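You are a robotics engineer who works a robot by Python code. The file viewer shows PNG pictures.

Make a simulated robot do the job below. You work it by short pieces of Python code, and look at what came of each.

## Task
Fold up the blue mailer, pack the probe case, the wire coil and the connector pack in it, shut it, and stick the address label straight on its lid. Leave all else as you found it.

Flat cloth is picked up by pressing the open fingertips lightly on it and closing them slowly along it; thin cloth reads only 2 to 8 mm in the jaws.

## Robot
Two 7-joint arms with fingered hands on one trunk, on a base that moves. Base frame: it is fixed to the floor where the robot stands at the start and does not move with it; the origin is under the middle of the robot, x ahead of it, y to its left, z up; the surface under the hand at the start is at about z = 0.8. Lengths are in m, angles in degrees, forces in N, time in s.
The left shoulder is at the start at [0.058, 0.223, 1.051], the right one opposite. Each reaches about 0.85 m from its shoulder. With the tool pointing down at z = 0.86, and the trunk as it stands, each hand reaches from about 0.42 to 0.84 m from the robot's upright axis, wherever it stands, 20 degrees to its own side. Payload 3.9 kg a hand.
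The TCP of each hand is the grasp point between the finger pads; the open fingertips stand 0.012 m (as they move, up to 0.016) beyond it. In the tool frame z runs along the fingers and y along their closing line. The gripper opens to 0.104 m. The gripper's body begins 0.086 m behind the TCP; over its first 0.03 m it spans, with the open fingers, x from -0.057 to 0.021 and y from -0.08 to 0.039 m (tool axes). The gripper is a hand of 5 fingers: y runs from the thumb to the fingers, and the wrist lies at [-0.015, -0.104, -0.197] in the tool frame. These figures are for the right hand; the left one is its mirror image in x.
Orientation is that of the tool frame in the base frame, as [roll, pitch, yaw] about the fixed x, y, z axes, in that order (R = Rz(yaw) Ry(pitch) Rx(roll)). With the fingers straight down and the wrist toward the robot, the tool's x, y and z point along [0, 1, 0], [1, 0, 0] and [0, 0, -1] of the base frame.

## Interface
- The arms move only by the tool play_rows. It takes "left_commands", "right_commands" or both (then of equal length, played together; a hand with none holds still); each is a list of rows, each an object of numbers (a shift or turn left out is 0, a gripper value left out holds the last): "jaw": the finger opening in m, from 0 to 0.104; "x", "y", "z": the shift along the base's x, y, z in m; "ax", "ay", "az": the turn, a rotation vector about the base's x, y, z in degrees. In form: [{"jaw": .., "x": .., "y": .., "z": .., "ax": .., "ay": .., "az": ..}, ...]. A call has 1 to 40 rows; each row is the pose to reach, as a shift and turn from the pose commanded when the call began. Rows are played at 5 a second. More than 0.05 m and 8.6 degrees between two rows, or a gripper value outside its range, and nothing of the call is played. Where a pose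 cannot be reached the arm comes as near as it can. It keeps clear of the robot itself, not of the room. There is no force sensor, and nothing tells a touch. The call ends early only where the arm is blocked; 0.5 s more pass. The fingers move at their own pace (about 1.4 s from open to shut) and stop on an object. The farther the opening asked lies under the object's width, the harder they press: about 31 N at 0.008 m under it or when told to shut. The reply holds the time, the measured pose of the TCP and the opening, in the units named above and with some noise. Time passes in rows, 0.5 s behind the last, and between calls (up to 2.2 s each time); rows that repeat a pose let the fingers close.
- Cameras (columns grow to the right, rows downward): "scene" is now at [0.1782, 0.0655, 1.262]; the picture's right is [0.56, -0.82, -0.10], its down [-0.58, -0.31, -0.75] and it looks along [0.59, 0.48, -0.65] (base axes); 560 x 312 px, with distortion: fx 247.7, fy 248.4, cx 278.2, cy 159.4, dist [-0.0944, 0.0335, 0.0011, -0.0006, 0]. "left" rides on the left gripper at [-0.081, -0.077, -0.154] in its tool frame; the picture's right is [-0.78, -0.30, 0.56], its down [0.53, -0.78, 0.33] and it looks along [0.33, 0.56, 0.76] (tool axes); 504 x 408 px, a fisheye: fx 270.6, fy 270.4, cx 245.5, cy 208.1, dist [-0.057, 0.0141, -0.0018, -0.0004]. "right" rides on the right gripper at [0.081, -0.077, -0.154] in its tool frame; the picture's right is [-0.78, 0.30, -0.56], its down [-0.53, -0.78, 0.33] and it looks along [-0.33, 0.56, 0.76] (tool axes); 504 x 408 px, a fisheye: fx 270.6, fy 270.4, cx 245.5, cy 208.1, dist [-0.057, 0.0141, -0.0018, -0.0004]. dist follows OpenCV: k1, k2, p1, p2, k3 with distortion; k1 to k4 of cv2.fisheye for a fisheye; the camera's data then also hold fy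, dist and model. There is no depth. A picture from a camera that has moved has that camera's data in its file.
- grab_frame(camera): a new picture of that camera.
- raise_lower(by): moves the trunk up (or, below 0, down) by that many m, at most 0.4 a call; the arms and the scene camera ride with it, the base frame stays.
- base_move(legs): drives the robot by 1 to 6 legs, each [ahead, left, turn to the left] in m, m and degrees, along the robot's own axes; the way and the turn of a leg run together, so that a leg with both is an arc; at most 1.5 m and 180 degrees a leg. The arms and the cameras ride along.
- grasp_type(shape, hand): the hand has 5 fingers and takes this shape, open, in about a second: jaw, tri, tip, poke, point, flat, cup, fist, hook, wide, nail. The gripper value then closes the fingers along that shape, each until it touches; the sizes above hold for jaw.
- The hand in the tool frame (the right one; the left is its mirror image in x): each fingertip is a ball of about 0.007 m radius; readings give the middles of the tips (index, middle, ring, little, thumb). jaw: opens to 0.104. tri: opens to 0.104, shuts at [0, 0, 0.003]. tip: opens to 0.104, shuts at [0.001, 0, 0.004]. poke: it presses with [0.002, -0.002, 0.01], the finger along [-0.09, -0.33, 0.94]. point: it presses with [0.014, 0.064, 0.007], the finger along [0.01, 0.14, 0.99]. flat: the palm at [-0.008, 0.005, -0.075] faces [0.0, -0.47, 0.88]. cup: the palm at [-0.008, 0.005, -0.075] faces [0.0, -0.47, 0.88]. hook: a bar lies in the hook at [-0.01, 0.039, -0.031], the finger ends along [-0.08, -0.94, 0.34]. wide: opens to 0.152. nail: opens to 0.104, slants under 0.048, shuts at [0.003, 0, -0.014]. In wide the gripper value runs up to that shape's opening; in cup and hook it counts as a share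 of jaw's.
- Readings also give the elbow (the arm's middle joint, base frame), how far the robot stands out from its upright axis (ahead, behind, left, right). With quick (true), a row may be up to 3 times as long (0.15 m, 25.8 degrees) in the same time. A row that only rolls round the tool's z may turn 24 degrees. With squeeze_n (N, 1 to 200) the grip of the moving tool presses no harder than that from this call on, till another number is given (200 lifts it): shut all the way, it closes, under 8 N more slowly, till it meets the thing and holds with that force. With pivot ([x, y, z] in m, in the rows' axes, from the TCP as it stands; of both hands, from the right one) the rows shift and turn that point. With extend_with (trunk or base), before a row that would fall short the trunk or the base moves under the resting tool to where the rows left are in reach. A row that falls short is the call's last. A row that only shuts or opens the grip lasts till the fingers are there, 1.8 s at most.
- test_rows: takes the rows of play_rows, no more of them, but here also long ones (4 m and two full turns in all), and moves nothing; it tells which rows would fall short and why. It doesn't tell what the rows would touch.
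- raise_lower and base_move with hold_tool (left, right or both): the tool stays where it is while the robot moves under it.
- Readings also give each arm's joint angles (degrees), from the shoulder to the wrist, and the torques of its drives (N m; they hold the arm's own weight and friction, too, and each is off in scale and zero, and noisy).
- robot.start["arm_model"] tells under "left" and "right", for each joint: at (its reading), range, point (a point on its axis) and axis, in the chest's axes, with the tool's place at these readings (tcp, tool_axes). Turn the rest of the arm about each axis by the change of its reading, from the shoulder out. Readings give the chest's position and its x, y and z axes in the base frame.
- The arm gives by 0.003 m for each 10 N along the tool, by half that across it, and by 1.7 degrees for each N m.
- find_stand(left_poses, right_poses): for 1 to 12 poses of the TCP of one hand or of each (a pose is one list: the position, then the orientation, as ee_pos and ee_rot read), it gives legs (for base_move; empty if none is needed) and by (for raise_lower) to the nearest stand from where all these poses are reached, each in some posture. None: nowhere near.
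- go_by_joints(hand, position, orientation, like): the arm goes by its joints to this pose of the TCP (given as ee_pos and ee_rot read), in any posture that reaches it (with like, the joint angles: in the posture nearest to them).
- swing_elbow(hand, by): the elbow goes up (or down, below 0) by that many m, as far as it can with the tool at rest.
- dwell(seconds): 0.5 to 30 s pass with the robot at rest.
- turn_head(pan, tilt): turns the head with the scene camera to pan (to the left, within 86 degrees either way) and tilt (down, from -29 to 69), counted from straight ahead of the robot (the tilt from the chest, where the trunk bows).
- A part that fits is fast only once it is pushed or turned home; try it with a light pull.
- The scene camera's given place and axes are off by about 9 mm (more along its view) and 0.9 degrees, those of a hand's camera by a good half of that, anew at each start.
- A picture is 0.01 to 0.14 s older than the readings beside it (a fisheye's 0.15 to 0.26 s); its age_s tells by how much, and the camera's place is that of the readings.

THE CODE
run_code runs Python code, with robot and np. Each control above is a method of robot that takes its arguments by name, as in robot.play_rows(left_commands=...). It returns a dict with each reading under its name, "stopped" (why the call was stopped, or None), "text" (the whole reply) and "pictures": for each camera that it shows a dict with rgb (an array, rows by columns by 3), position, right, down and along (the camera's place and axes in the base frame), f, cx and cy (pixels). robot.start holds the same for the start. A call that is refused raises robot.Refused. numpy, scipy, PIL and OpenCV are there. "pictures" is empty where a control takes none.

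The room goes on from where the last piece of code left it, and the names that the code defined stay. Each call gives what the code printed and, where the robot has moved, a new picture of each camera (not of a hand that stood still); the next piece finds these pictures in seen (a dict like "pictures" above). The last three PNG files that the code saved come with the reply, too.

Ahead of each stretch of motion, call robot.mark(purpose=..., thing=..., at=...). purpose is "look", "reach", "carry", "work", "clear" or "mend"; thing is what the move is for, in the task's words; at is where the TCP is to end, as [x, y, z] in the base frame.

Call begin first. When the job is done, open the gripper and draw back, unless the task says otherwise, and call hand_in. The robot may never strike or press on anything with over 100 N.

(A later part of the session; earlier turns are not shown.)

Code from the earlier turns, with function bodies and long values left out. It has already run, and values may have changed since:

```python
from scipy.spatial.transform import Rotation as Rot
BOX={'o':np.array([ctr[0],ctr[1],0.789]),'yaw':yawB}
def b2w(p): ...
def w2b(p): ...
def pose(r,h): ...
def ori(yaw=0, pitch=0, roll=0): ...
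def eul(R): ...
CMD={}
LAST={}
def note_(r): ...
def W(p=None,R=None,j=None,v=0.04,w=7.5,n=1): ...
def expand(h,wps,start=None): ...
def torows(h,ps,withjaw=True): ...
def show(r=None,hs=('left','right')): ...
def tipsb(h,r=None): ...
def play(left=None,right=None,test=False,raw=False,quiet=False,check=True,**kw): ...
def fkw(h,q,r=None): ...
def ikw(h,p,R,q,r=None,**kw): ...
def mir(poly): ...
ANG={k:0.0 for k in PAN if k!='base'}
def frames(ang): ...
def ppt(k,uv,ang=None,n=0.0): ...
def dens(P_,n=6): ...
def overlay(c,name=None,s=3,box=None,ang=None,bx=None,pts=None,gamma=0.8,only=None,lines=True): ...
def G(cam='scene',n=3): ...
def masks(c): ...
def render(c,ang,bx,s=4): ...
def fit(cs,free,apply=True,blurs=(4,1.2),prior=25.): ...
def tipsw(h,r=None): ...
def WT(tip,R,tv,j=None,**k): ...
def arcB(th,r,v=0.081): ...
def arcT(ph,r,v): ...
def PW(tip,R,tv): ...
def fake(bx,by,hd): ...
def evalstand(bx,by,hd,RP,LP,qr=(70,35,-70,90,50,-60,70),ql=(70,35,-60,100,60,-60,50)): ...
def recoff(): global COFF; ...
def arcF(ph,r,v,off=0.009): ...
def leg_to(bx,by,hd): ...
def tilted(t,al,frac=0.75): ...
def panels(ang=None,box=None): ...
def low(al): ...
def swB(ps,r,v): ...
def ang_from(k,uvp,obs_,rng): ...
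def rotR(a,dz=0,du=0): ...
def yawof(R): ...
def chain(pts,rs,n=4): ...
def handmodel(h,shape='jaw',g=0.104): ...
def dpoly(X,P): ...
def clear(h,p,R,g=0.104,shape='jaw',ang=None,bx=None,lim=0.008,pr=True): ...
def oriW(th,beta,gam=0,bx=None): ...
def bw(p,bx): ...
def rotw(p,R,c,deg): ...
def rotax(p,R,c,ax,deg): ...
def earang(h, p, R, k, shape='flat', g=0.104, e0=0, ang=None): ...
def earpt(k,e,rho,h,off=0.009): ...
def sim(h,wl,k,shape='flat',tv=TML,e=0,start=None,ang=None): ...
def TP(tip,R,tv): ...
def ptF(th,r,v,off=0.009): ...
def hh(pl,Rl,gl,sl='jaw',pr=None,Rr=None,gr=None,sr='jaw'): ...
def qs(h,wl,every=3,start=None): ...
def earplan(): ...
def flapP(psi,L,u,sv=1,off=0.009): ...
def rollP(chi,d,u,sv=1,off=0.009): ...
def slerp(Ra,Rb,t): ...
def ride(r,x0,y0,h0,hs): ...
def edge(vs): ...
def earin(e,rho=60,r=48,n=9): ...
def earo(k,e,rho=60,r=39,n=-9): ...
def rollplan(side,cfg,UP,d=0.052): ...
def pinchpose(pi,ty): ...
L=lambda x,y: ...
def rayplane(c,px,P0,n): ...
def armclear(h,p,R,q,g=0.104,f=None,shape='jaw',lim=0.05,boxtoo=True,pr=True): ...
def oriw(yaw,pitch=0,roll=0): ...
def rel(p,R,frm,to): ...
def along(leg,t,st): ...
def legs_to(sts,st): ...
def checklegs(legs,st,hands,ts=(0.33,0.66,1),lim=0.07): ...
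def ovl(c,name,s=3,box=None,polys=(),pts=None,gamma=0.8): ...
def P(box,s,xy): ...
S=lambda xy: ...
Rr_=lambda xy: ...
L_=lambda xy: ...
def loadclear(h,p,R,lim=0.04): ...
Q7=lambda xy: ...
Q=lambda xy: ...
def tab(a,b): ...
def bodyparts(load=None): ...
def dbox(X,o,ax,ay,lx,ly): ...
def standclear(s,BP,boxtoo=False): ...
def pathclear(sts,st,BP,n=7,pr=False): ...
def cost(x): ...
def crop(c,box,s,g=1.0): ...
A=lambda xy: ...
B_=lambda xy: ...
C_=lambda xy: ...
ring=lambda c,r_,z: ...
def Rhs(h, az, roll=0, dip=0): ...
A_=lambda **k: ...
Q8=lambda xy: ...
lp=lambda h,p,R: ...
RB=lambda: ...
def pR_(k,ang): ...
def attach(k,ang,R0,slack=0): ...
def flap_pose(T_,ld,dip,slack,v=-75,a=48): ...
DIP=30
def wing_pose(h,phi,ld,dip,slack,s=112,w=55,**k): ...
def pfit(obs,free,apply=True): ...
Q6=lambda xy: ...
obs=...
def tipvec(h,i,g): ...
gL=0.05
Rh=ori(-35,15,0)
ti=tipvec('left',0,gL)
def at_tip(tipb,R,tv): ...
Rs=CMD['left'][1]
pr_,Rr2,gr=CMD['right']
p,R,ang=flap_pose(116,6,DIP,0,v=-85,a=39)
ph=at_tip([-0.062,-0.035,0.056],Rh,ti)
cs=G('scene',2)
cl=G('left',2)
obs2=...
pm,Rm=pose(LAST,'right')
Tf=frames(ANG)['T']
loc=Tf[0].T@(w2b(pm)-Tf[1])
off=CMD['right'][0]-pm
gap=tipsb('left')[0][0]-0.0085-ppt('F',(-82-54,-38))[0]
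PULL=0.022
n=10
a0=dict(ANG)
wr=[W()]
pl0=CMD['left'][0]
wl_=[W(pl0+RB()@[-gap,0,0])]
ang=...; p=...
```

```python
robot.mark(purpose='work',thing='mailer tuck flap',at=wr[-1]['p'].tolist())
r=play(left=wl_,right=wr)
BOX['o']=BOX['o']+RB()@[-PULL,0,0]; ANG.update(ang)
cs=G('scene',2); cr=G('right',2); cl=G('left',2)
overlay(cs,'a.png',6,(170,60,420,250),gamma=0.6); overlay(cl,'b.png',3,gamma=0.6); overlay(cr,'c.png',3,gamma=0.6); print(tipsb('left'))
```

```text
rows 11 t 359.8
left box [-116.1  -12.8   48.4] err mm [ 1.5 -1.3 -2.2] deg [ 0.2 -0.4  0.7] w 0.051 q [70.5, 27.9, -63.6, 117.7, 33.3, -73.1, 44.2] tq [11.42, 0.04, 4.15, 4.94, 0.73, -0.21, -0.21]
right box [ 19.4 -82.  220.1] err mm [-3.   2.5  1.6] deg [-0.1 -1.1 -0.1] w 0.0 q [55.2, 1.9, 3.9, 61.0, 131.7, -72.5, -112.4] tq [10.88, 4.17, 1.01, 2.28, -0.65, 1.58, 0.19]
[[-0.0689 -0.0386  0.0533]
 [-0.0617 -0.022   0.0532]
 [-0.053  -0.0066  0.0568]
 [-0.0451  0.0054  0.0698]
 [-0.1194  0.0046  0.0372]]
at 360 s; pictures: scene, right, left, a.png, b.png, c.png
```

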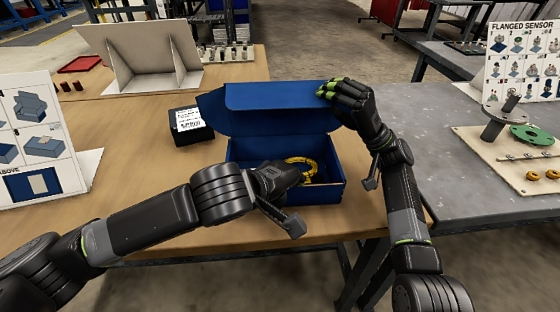

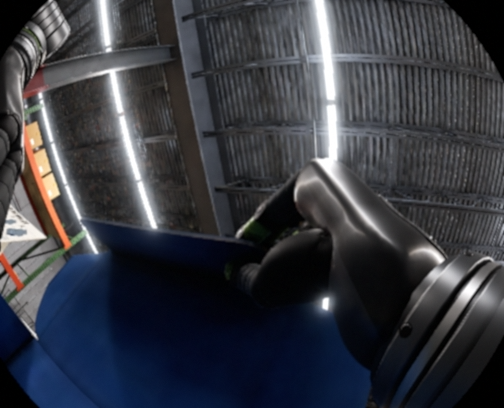

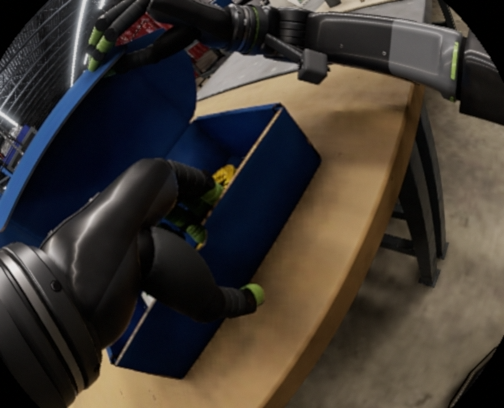

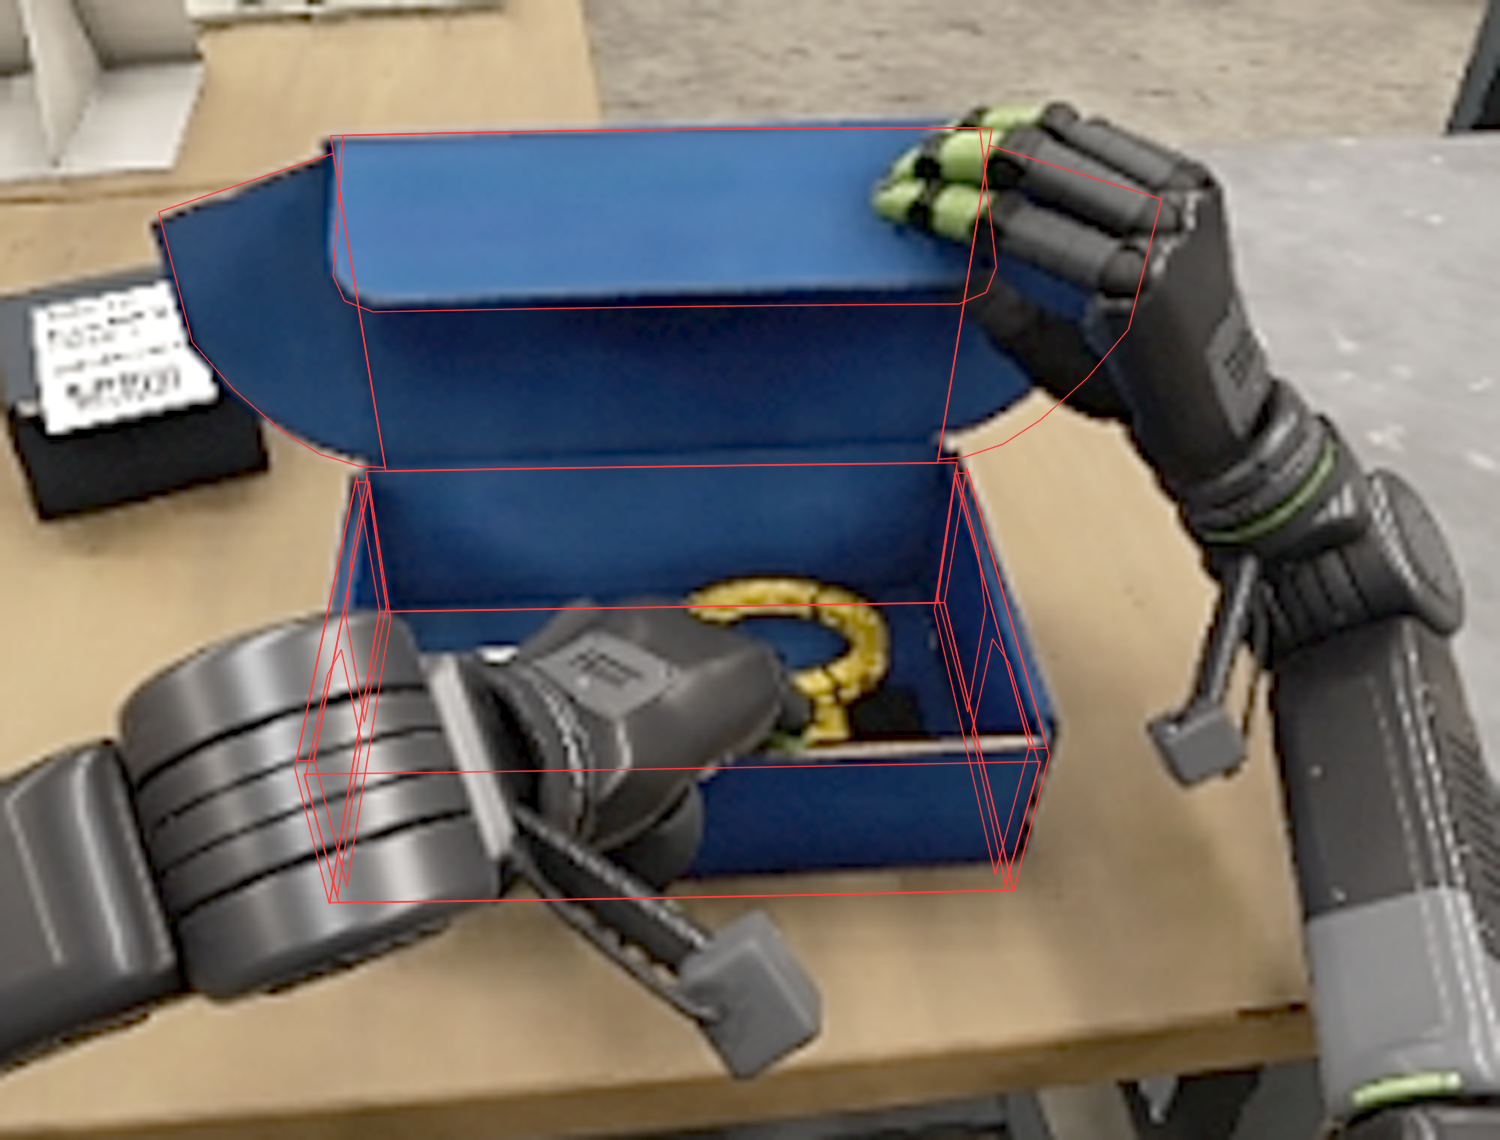

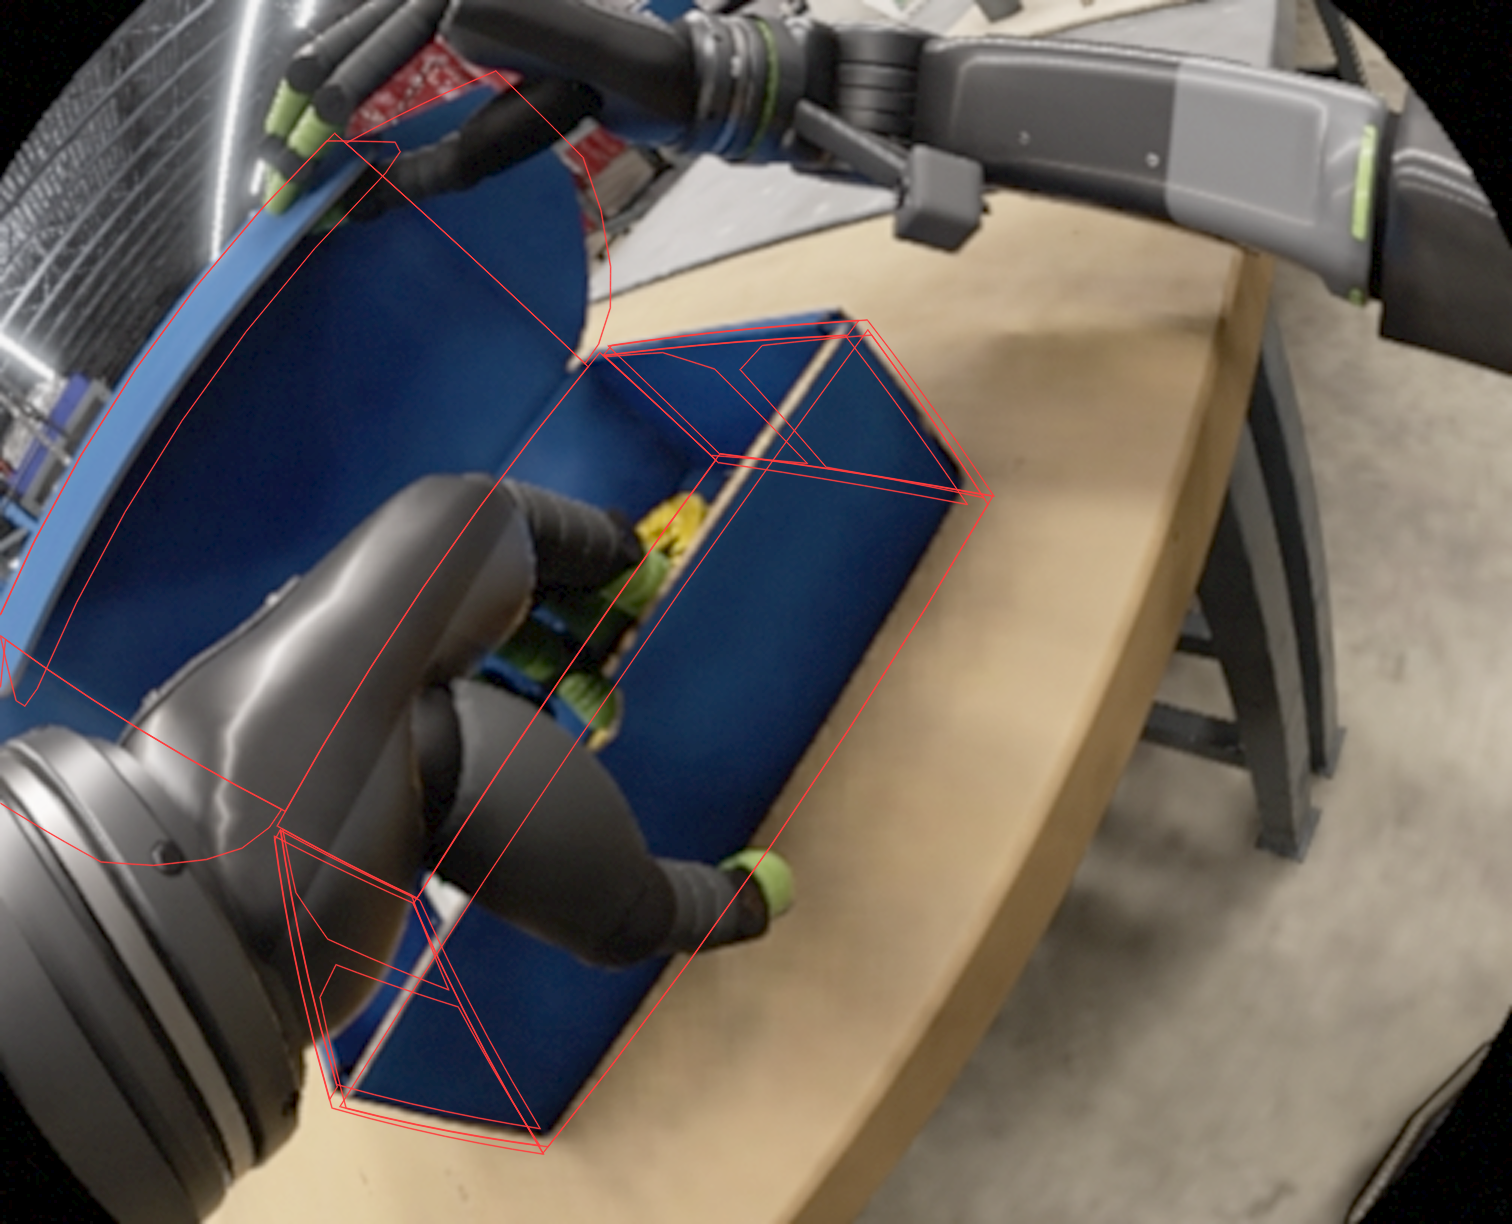

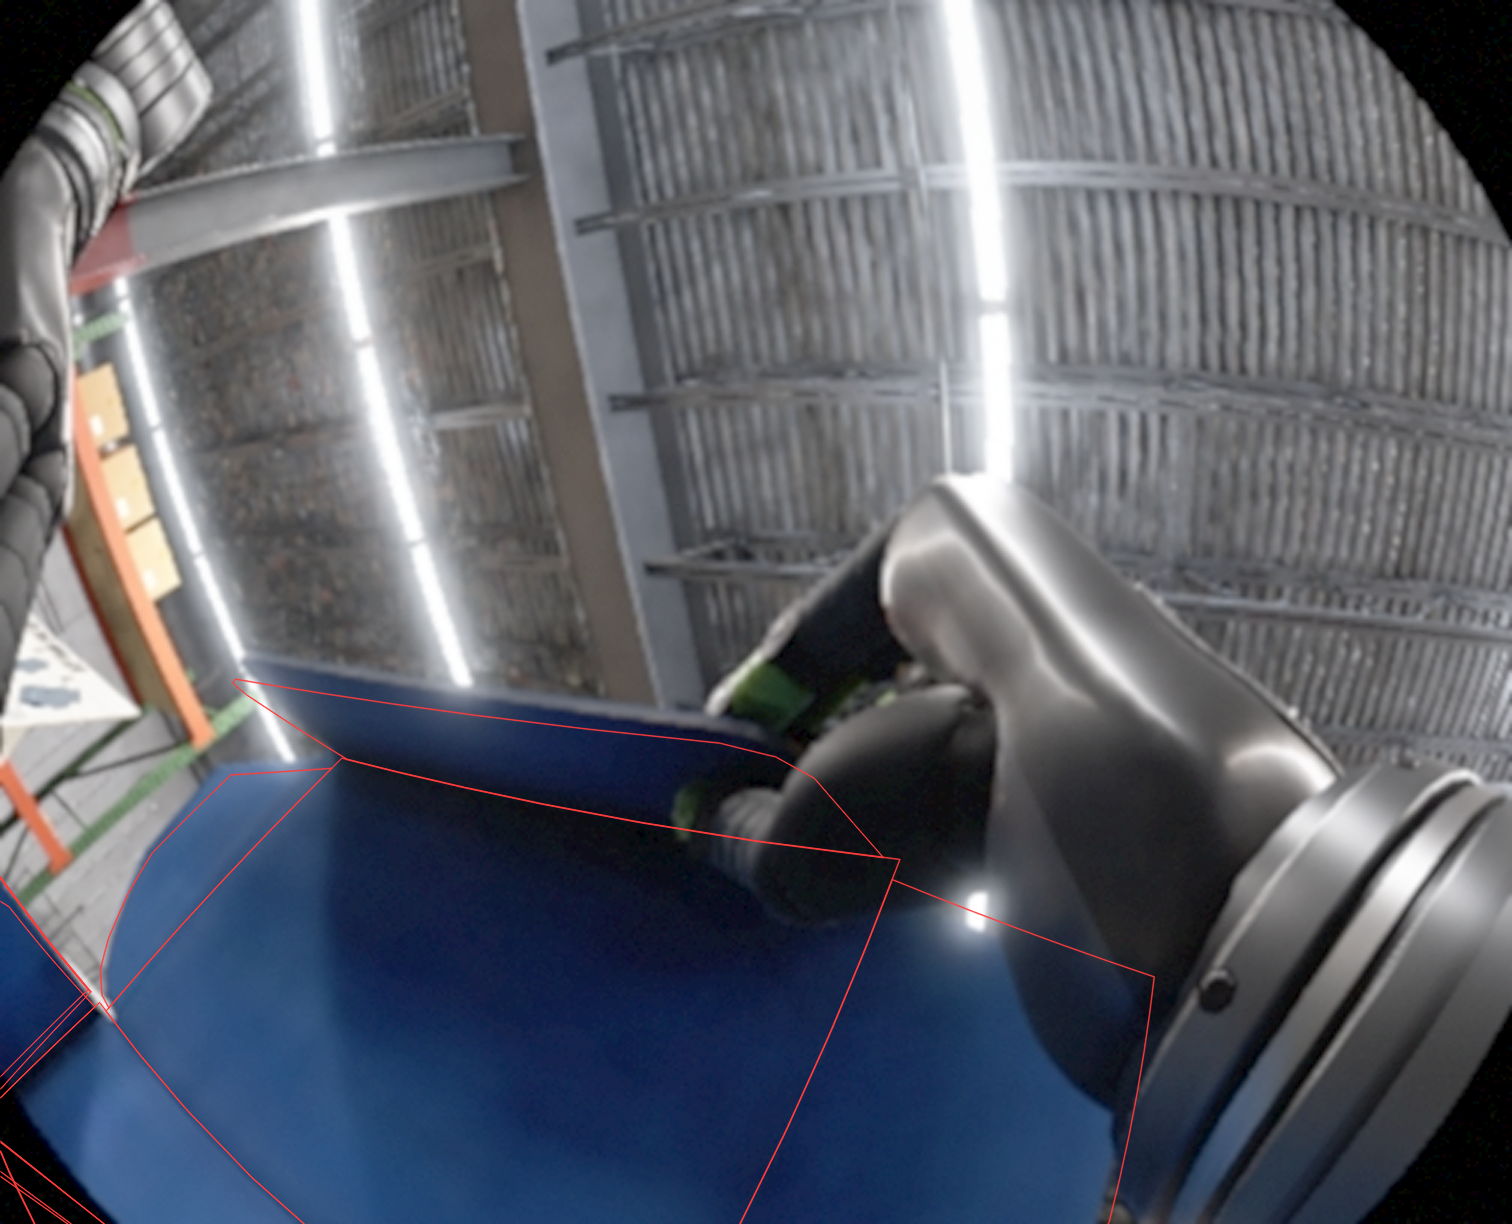

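```python
Q6=lambda xy:P((170,60),6,xy)
obs=[(cs,Q6((1018,860)),'base',(-82,-131)),(cs,Q6((152,222)),'wL',(288,188)),(cs,Q6((323,141)),'lid',(317,119)),(cs,Q6((380,303)),'T',(389.5,92)),(cs,Q6((362,468)),'B',(160,125)),(cs,Q6((950,440)),'B',(160,-125)),(cs,Q6((1047,740)),'F',(-159,-127.5)),
(cl,Q((968,483)),'base',(-82,-131)),(cl,Q((545,1135)),'base',(-82,131)),(cl,Q((850,320)),'F',(-159,-127.5)),(cl,Q((342,1095)),'F',(-159,127.5)),(cl,Q((488,87)),'wR',(288,-188)),(cr,Q((222,765)),'wL',(288,188)),(cr,Q((245,655)),'T',(389.5,100))]
pfit(obs,['x','y','yaw','lid','T','B','F'])
overlay(cs,'a.png',6,(170,60,420,250),gamma=0.6); overlay(cl,'b.png',3,gamma=0.6); overlay(cr,'c.png',3,gamma=0.6)
pm,Rm=pose(LAST,'right'); Tf=frames(ANG)['T']; loc=Tf[0].T@(w2b(pm)-Tf[1]); print('pinch in flap',(loc*1000).round(1))
```

```text
pfit {'lid': 8.4, 'T': 106.4, 'B': 87.2, 'F': 85.8} [0.4213 0.0635 0.8   ] 4.03 res [-0.3, 0.1, -0.2, -0.5, 0.2, 0.0, 2.3, -0.3, 0.9, -0.2, -1.6, 0.7, -0.3, -0.3, -0.6, -0.5, -0.2, 1.1, -0.4, 0.5, 1.2, 0.1, -0.7, -1.4, 0.7, 0.6, -0.6, -0.5]
pinch in flap [361.2 -82.5  -1.9]
at 360 s; pictures: a.png, b.png, c.png
```

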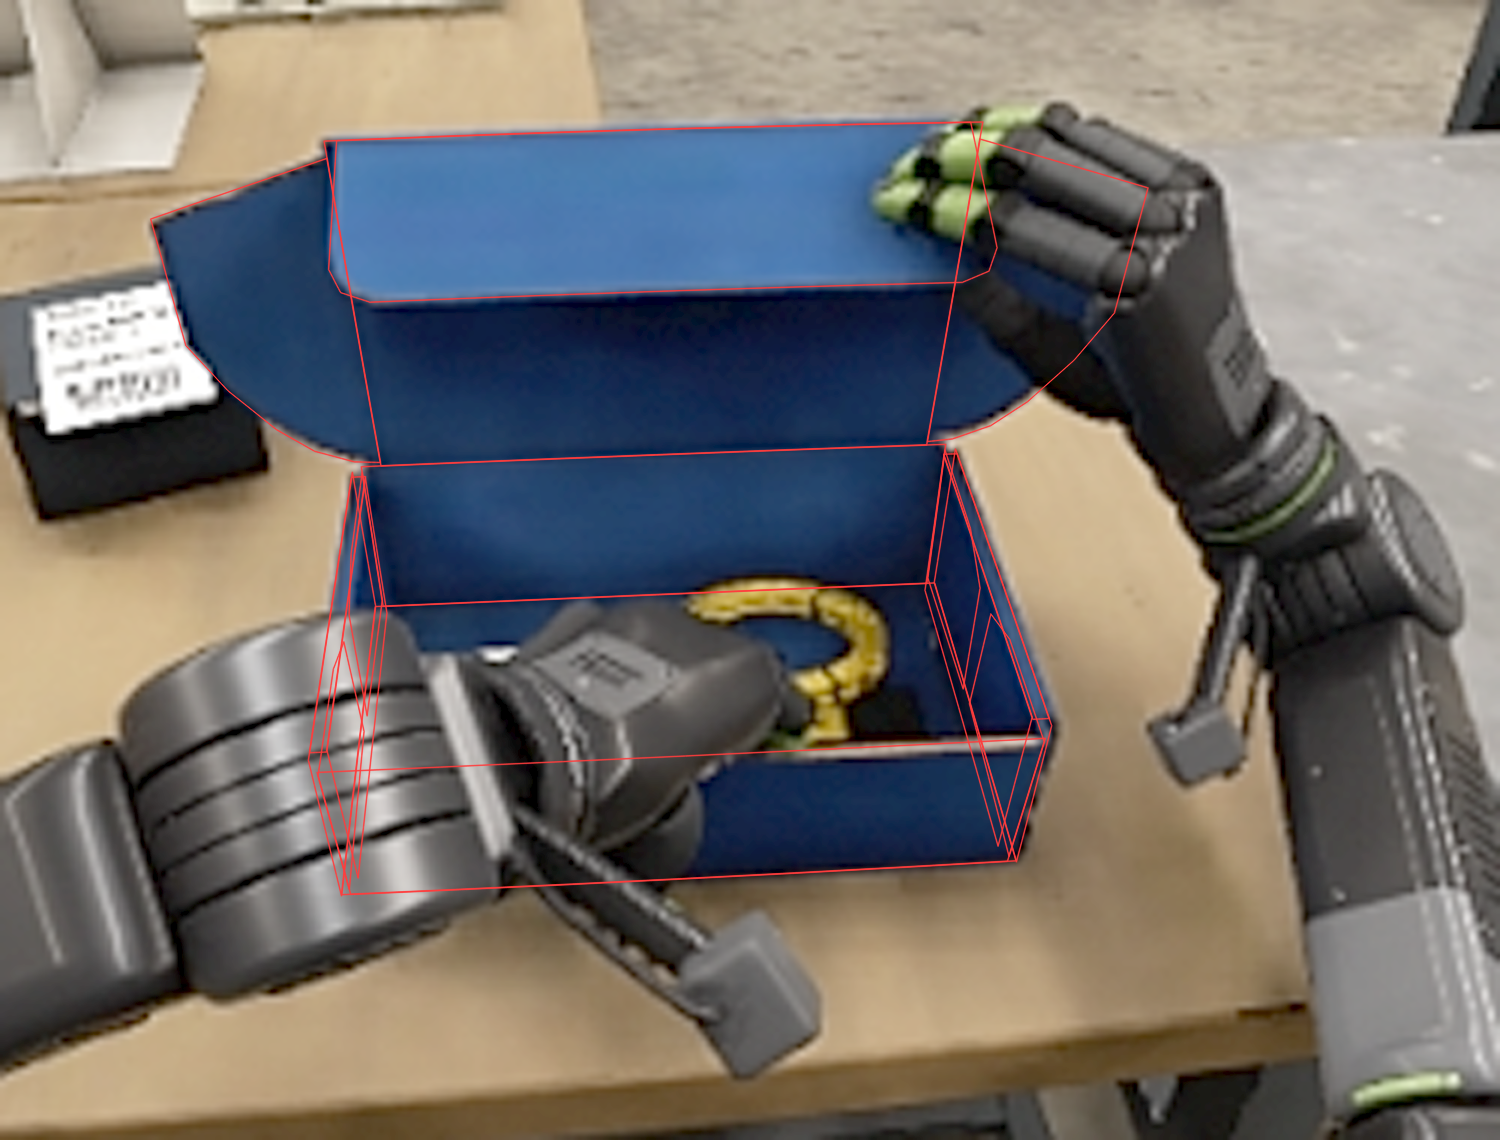

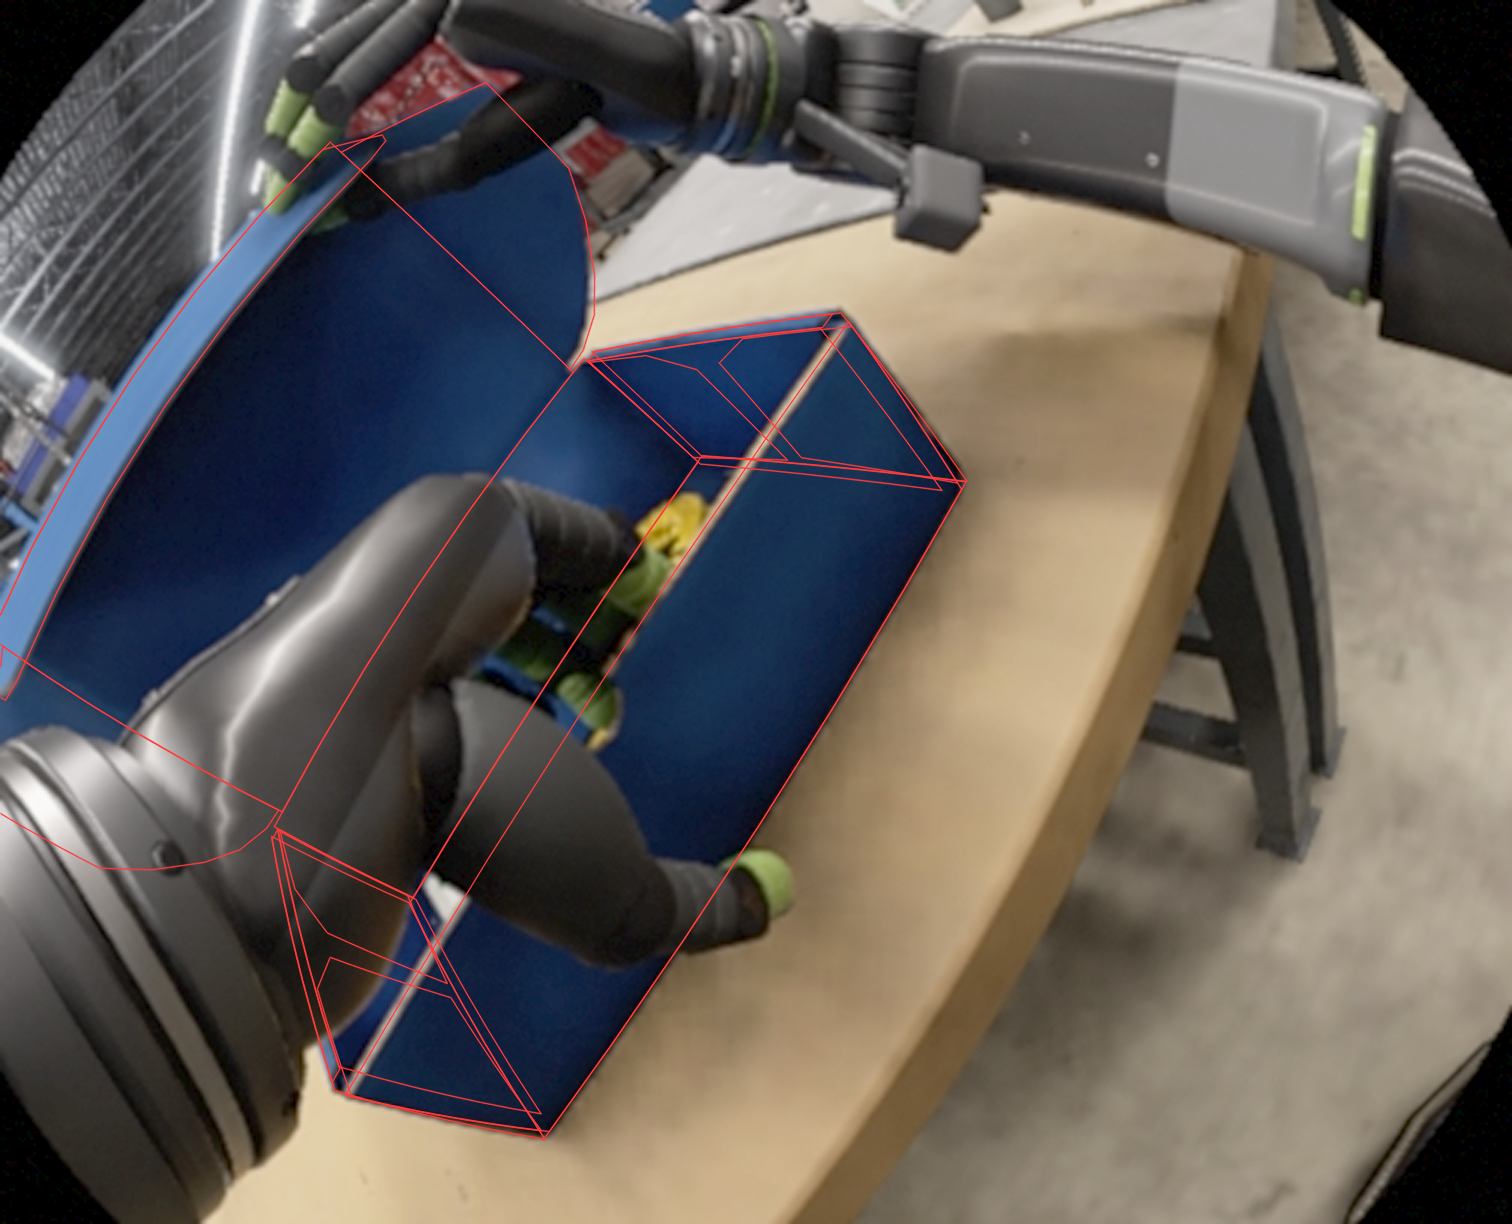

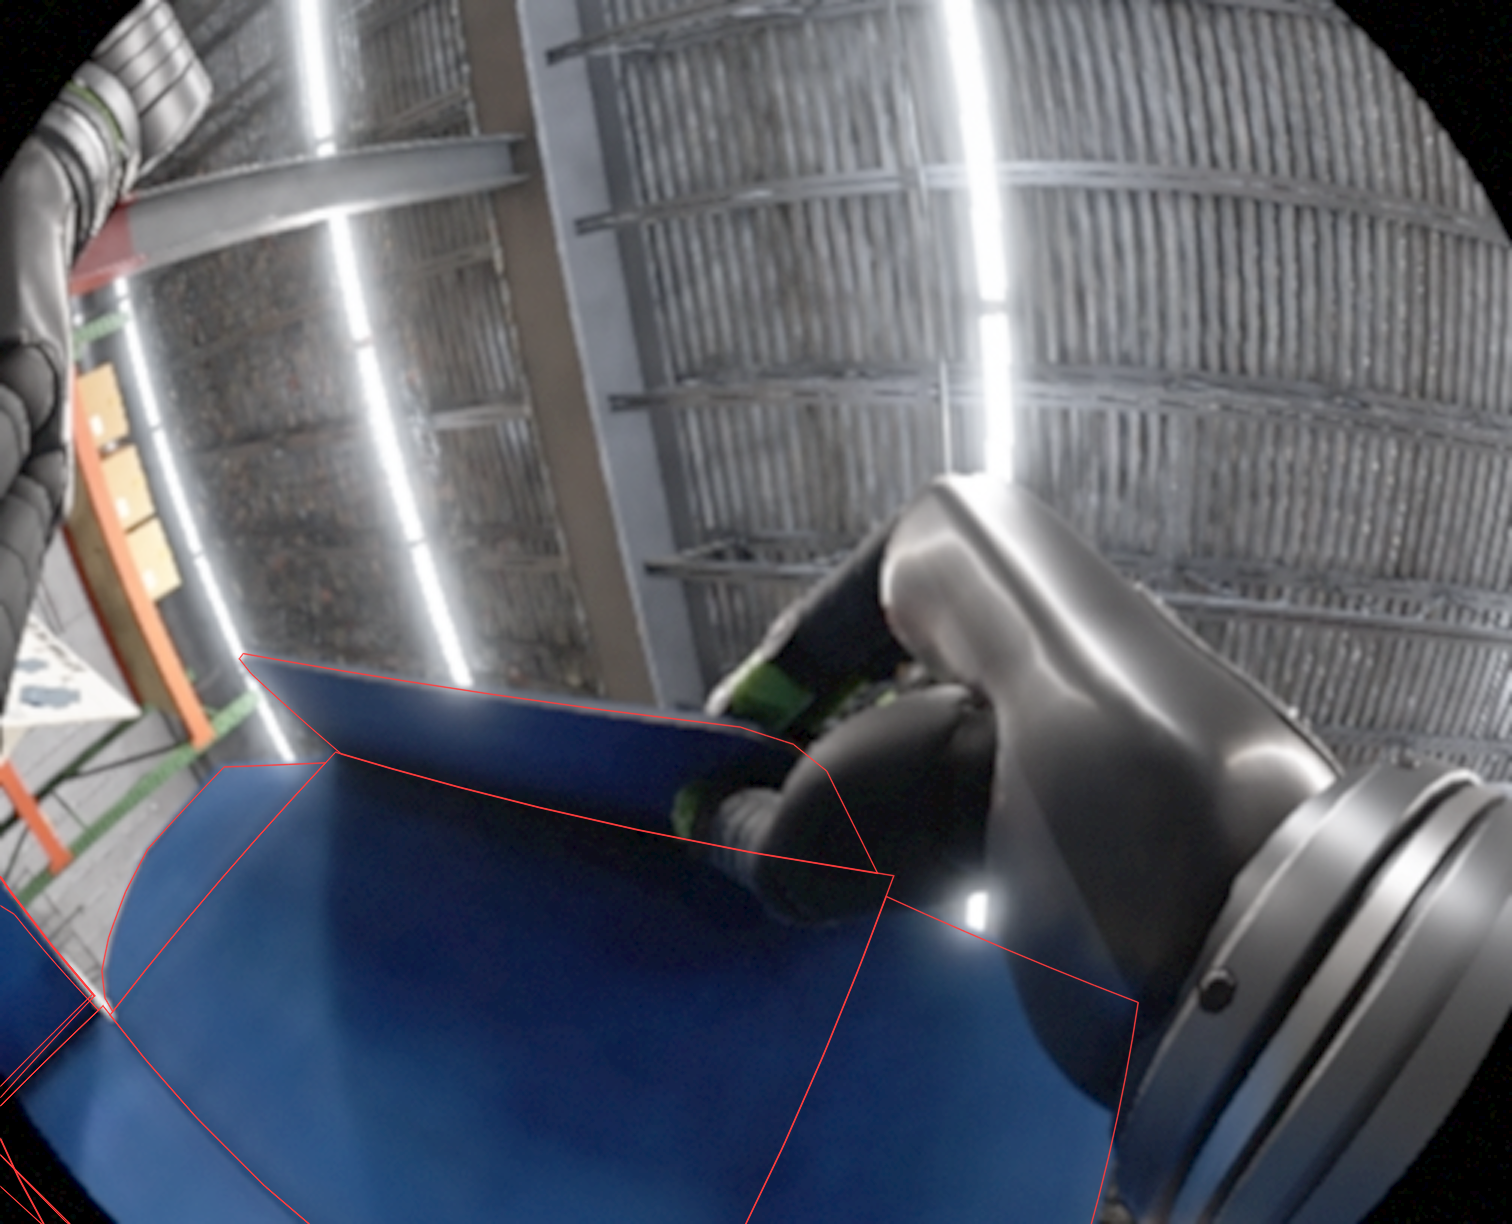

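```python
a_now=dict(ANG); a_rest=A_(T=69,lid=12,B=87)
def pre_wing(h,ld,back=0.06):
    p,R,_=wing_pose(h,0,ld,25,-15,B=87); return p-back*R[:,2],R
prr,Rwr=pre_wing('right',12); prl,Rwl=pre_wing('left',12)
p0,R0,_=CMD['right']; y_=R0[:,1]; z_=R0[:,2]
wr=[W(p0+0.004*y_,j=0.03),W(p0+0.008*y_,j=0.065,n=3),W(p0+0.008*y_-0.06*z_,v=0.03),W(b2w([-0.01,-0.20,0.222]),slerp(R0,Rwr,0.35),0.055),W(prr+RB()@[-0.015,-0.018,0.01],slerp(R0,Rwr,0.8),0.045),W(prr,Rwr,0.04,v=0.02)]
p1,R1,_=CMD['left']
wl_=[W(n=4),W(p1+RB()@[0.006,0,0.004]),W(p1+RB()@[0.004,0,0.05],v=0.025),W(b2w([-0.11,0.09,0.14]),slerp(R1,Rwl,0.3)),W(b2w([-0.05,0.2,0.185]),slerp(R1,Rwl,0.72),0.045),W(prl,Rwl,0.04,v=0.03)]
er=expand('right',wr); el=expand('left',wl_); print(len(er),len(el))
for i,a in enumerate(er):
    o=clear('right',*a,ang=a_now if i<3 else a_rest,lim=0.012,pr=False)
    if o: print('R',i,o)
for i,a in enumerate(el):
    o=clear('left',*a,ang=a_rest,lim=0.012,pr=False)
    if o: print('L',i,o)
qs('right',wr,4); _=play(left=wl_,right=wr,test=True)
```

```text
20 19
R 0 [('thumb', 'T', 11)]
R 3 [('index', 'T', 7)]
R 4 [('index', 'T', 0), ('middle', 'T', 8)]
L 0 [('index', 'F', -6), ('middle', 'F', 5)]
L 1 [('index', 'F', -6), ('middle', 'F', 5)]
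L 2 [('index', 'F', -6), ('middle', 'F', 5)]
L 3 [('index', 'F', -6), ('middle', 'F', 5)]
L 4 [('index', 'F', 1), ('middle', 'F', 11)]
L 5 [('index', 'F', 2), ('middle', 'F', 12)]
0 [  55.    0.    8.   62.  127.  -73. -108.] 0.0
4 [  52.    3.    8.   67.  128.  -73. -105.] 0.0
8 [ 43.  11.   9.  83. 125. -58. -78.] 0.0
12 [ 42.  24.   3.  91. 112. -41. -38.] 0.0
16 [ 51.  40. -12.  87.  98. -36.   8.] 0.0
19 [ 62.  45. -26.  85.  89. -41.  36.] 0.0
20 rows: every row is in reach
left fingertips at the last pose, as now bent (base frame): [[0.487, 0.297, 1.021], [0.486, 0.303, 1.005], [0.486, 0.314, 0.992], [0.485, 0.331, 0.983], [0.425, 0.28, 0.999]]
right fingertips at the last pose, as now bent (base frame): [[0.492, -0.157, 1.008], [0.495, -0.162, 0.998], [0.497, -0.172, 0.981], [0.495, -0.19, 0.972], [0.481, -0.159, 1.001]]
at 360 s; pictures: scene
```

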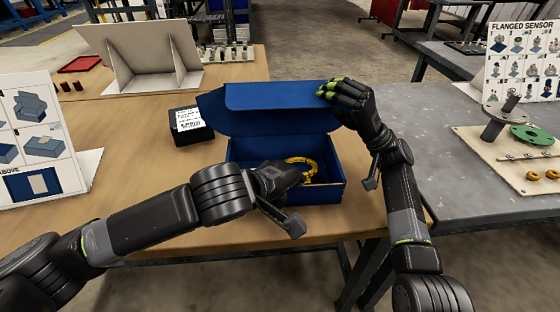

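```python
wr=[W(p0+0.004*y_,j=0.03),W(p0+0.008*y_,j=0.065,n=3),W(p0+0.011*y_-0.06*z_+[0,0,0.012],v=0.03),W(b2w([-0.01,-0.205,0.228]),slerp(R0,Rwr,0.35),0.055),W(prr+RB()@[-0.015,-0.018,0.01],slerp(R0,Rwr,0.8),0.045),W(prr,Rwr,0.04,v=0.02)]
wl_=[W(n=4),W(p1+RB()@[0.013,0,0.004]),W(p1+RB()@[0.012,0,0.05],v=0.025),W(b2w([-0.11,0.09,0.14]),slerp(R1,Rwl,0.3)),W(b2w([-0.05,0.2,0.185]),slerp(R1,Rwl,0.72),0.045),W(prl,Rwl,0.04,v=0.03)]
for h,wl0 in (('right',wr),('left',wl_)):
    for i,a in enumerate(expand(h,wl0)):
        o=clear(h,*a,ang=a_rest,lim=0.008,pr=False)
        if o and i>3: print(h,i,o)
robot.mark(purpose='reach',thing='mailer wings',at=prr.tolist())
r=play(left=wl_,right=wr)
ANG.update(a_rest)
cs=G('scene',3); cr=G('right',2); cl=G('left',2)
overlay(cs,'a.png',6,(170,60,420,250),gamma=0.6); overlay(cl,'b.png',3,gamma=0.6); overlay(cr,'c.png',3,gamma=0.6)
```

```text
right 4 [('index', 'T', 8)]
left 4 [('index', 'F', 8)]
rows 20 t 365.1
left box [ 48.1 225.3 208.2] err mm [-1.8 -1.3 -2.8] deg [ 0.3 -0.  -0.5] w 0.0404 q [55.9, 51.0, -26.1, 96.9, 76.5, -34.8, 52.6] tq [13.76, 6.49, 6.3, 2.88, 0.16, 1.17, -0.17]
right box [  48.1 -227.7  206. ] err mm [-1.7 -1.2 -5. ] deg [-0.3  0.1  0.3] w 0.041 q [72.5, 54.8, -49.6, 85.1, 108.1, -26.6, 29.2] tq [14.12, 5.3, 5.35, 2.89, 0.09, 1.39, 0.12]
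at 365 s; pictures: scene, right, left, a.png, b.png, c.png
```

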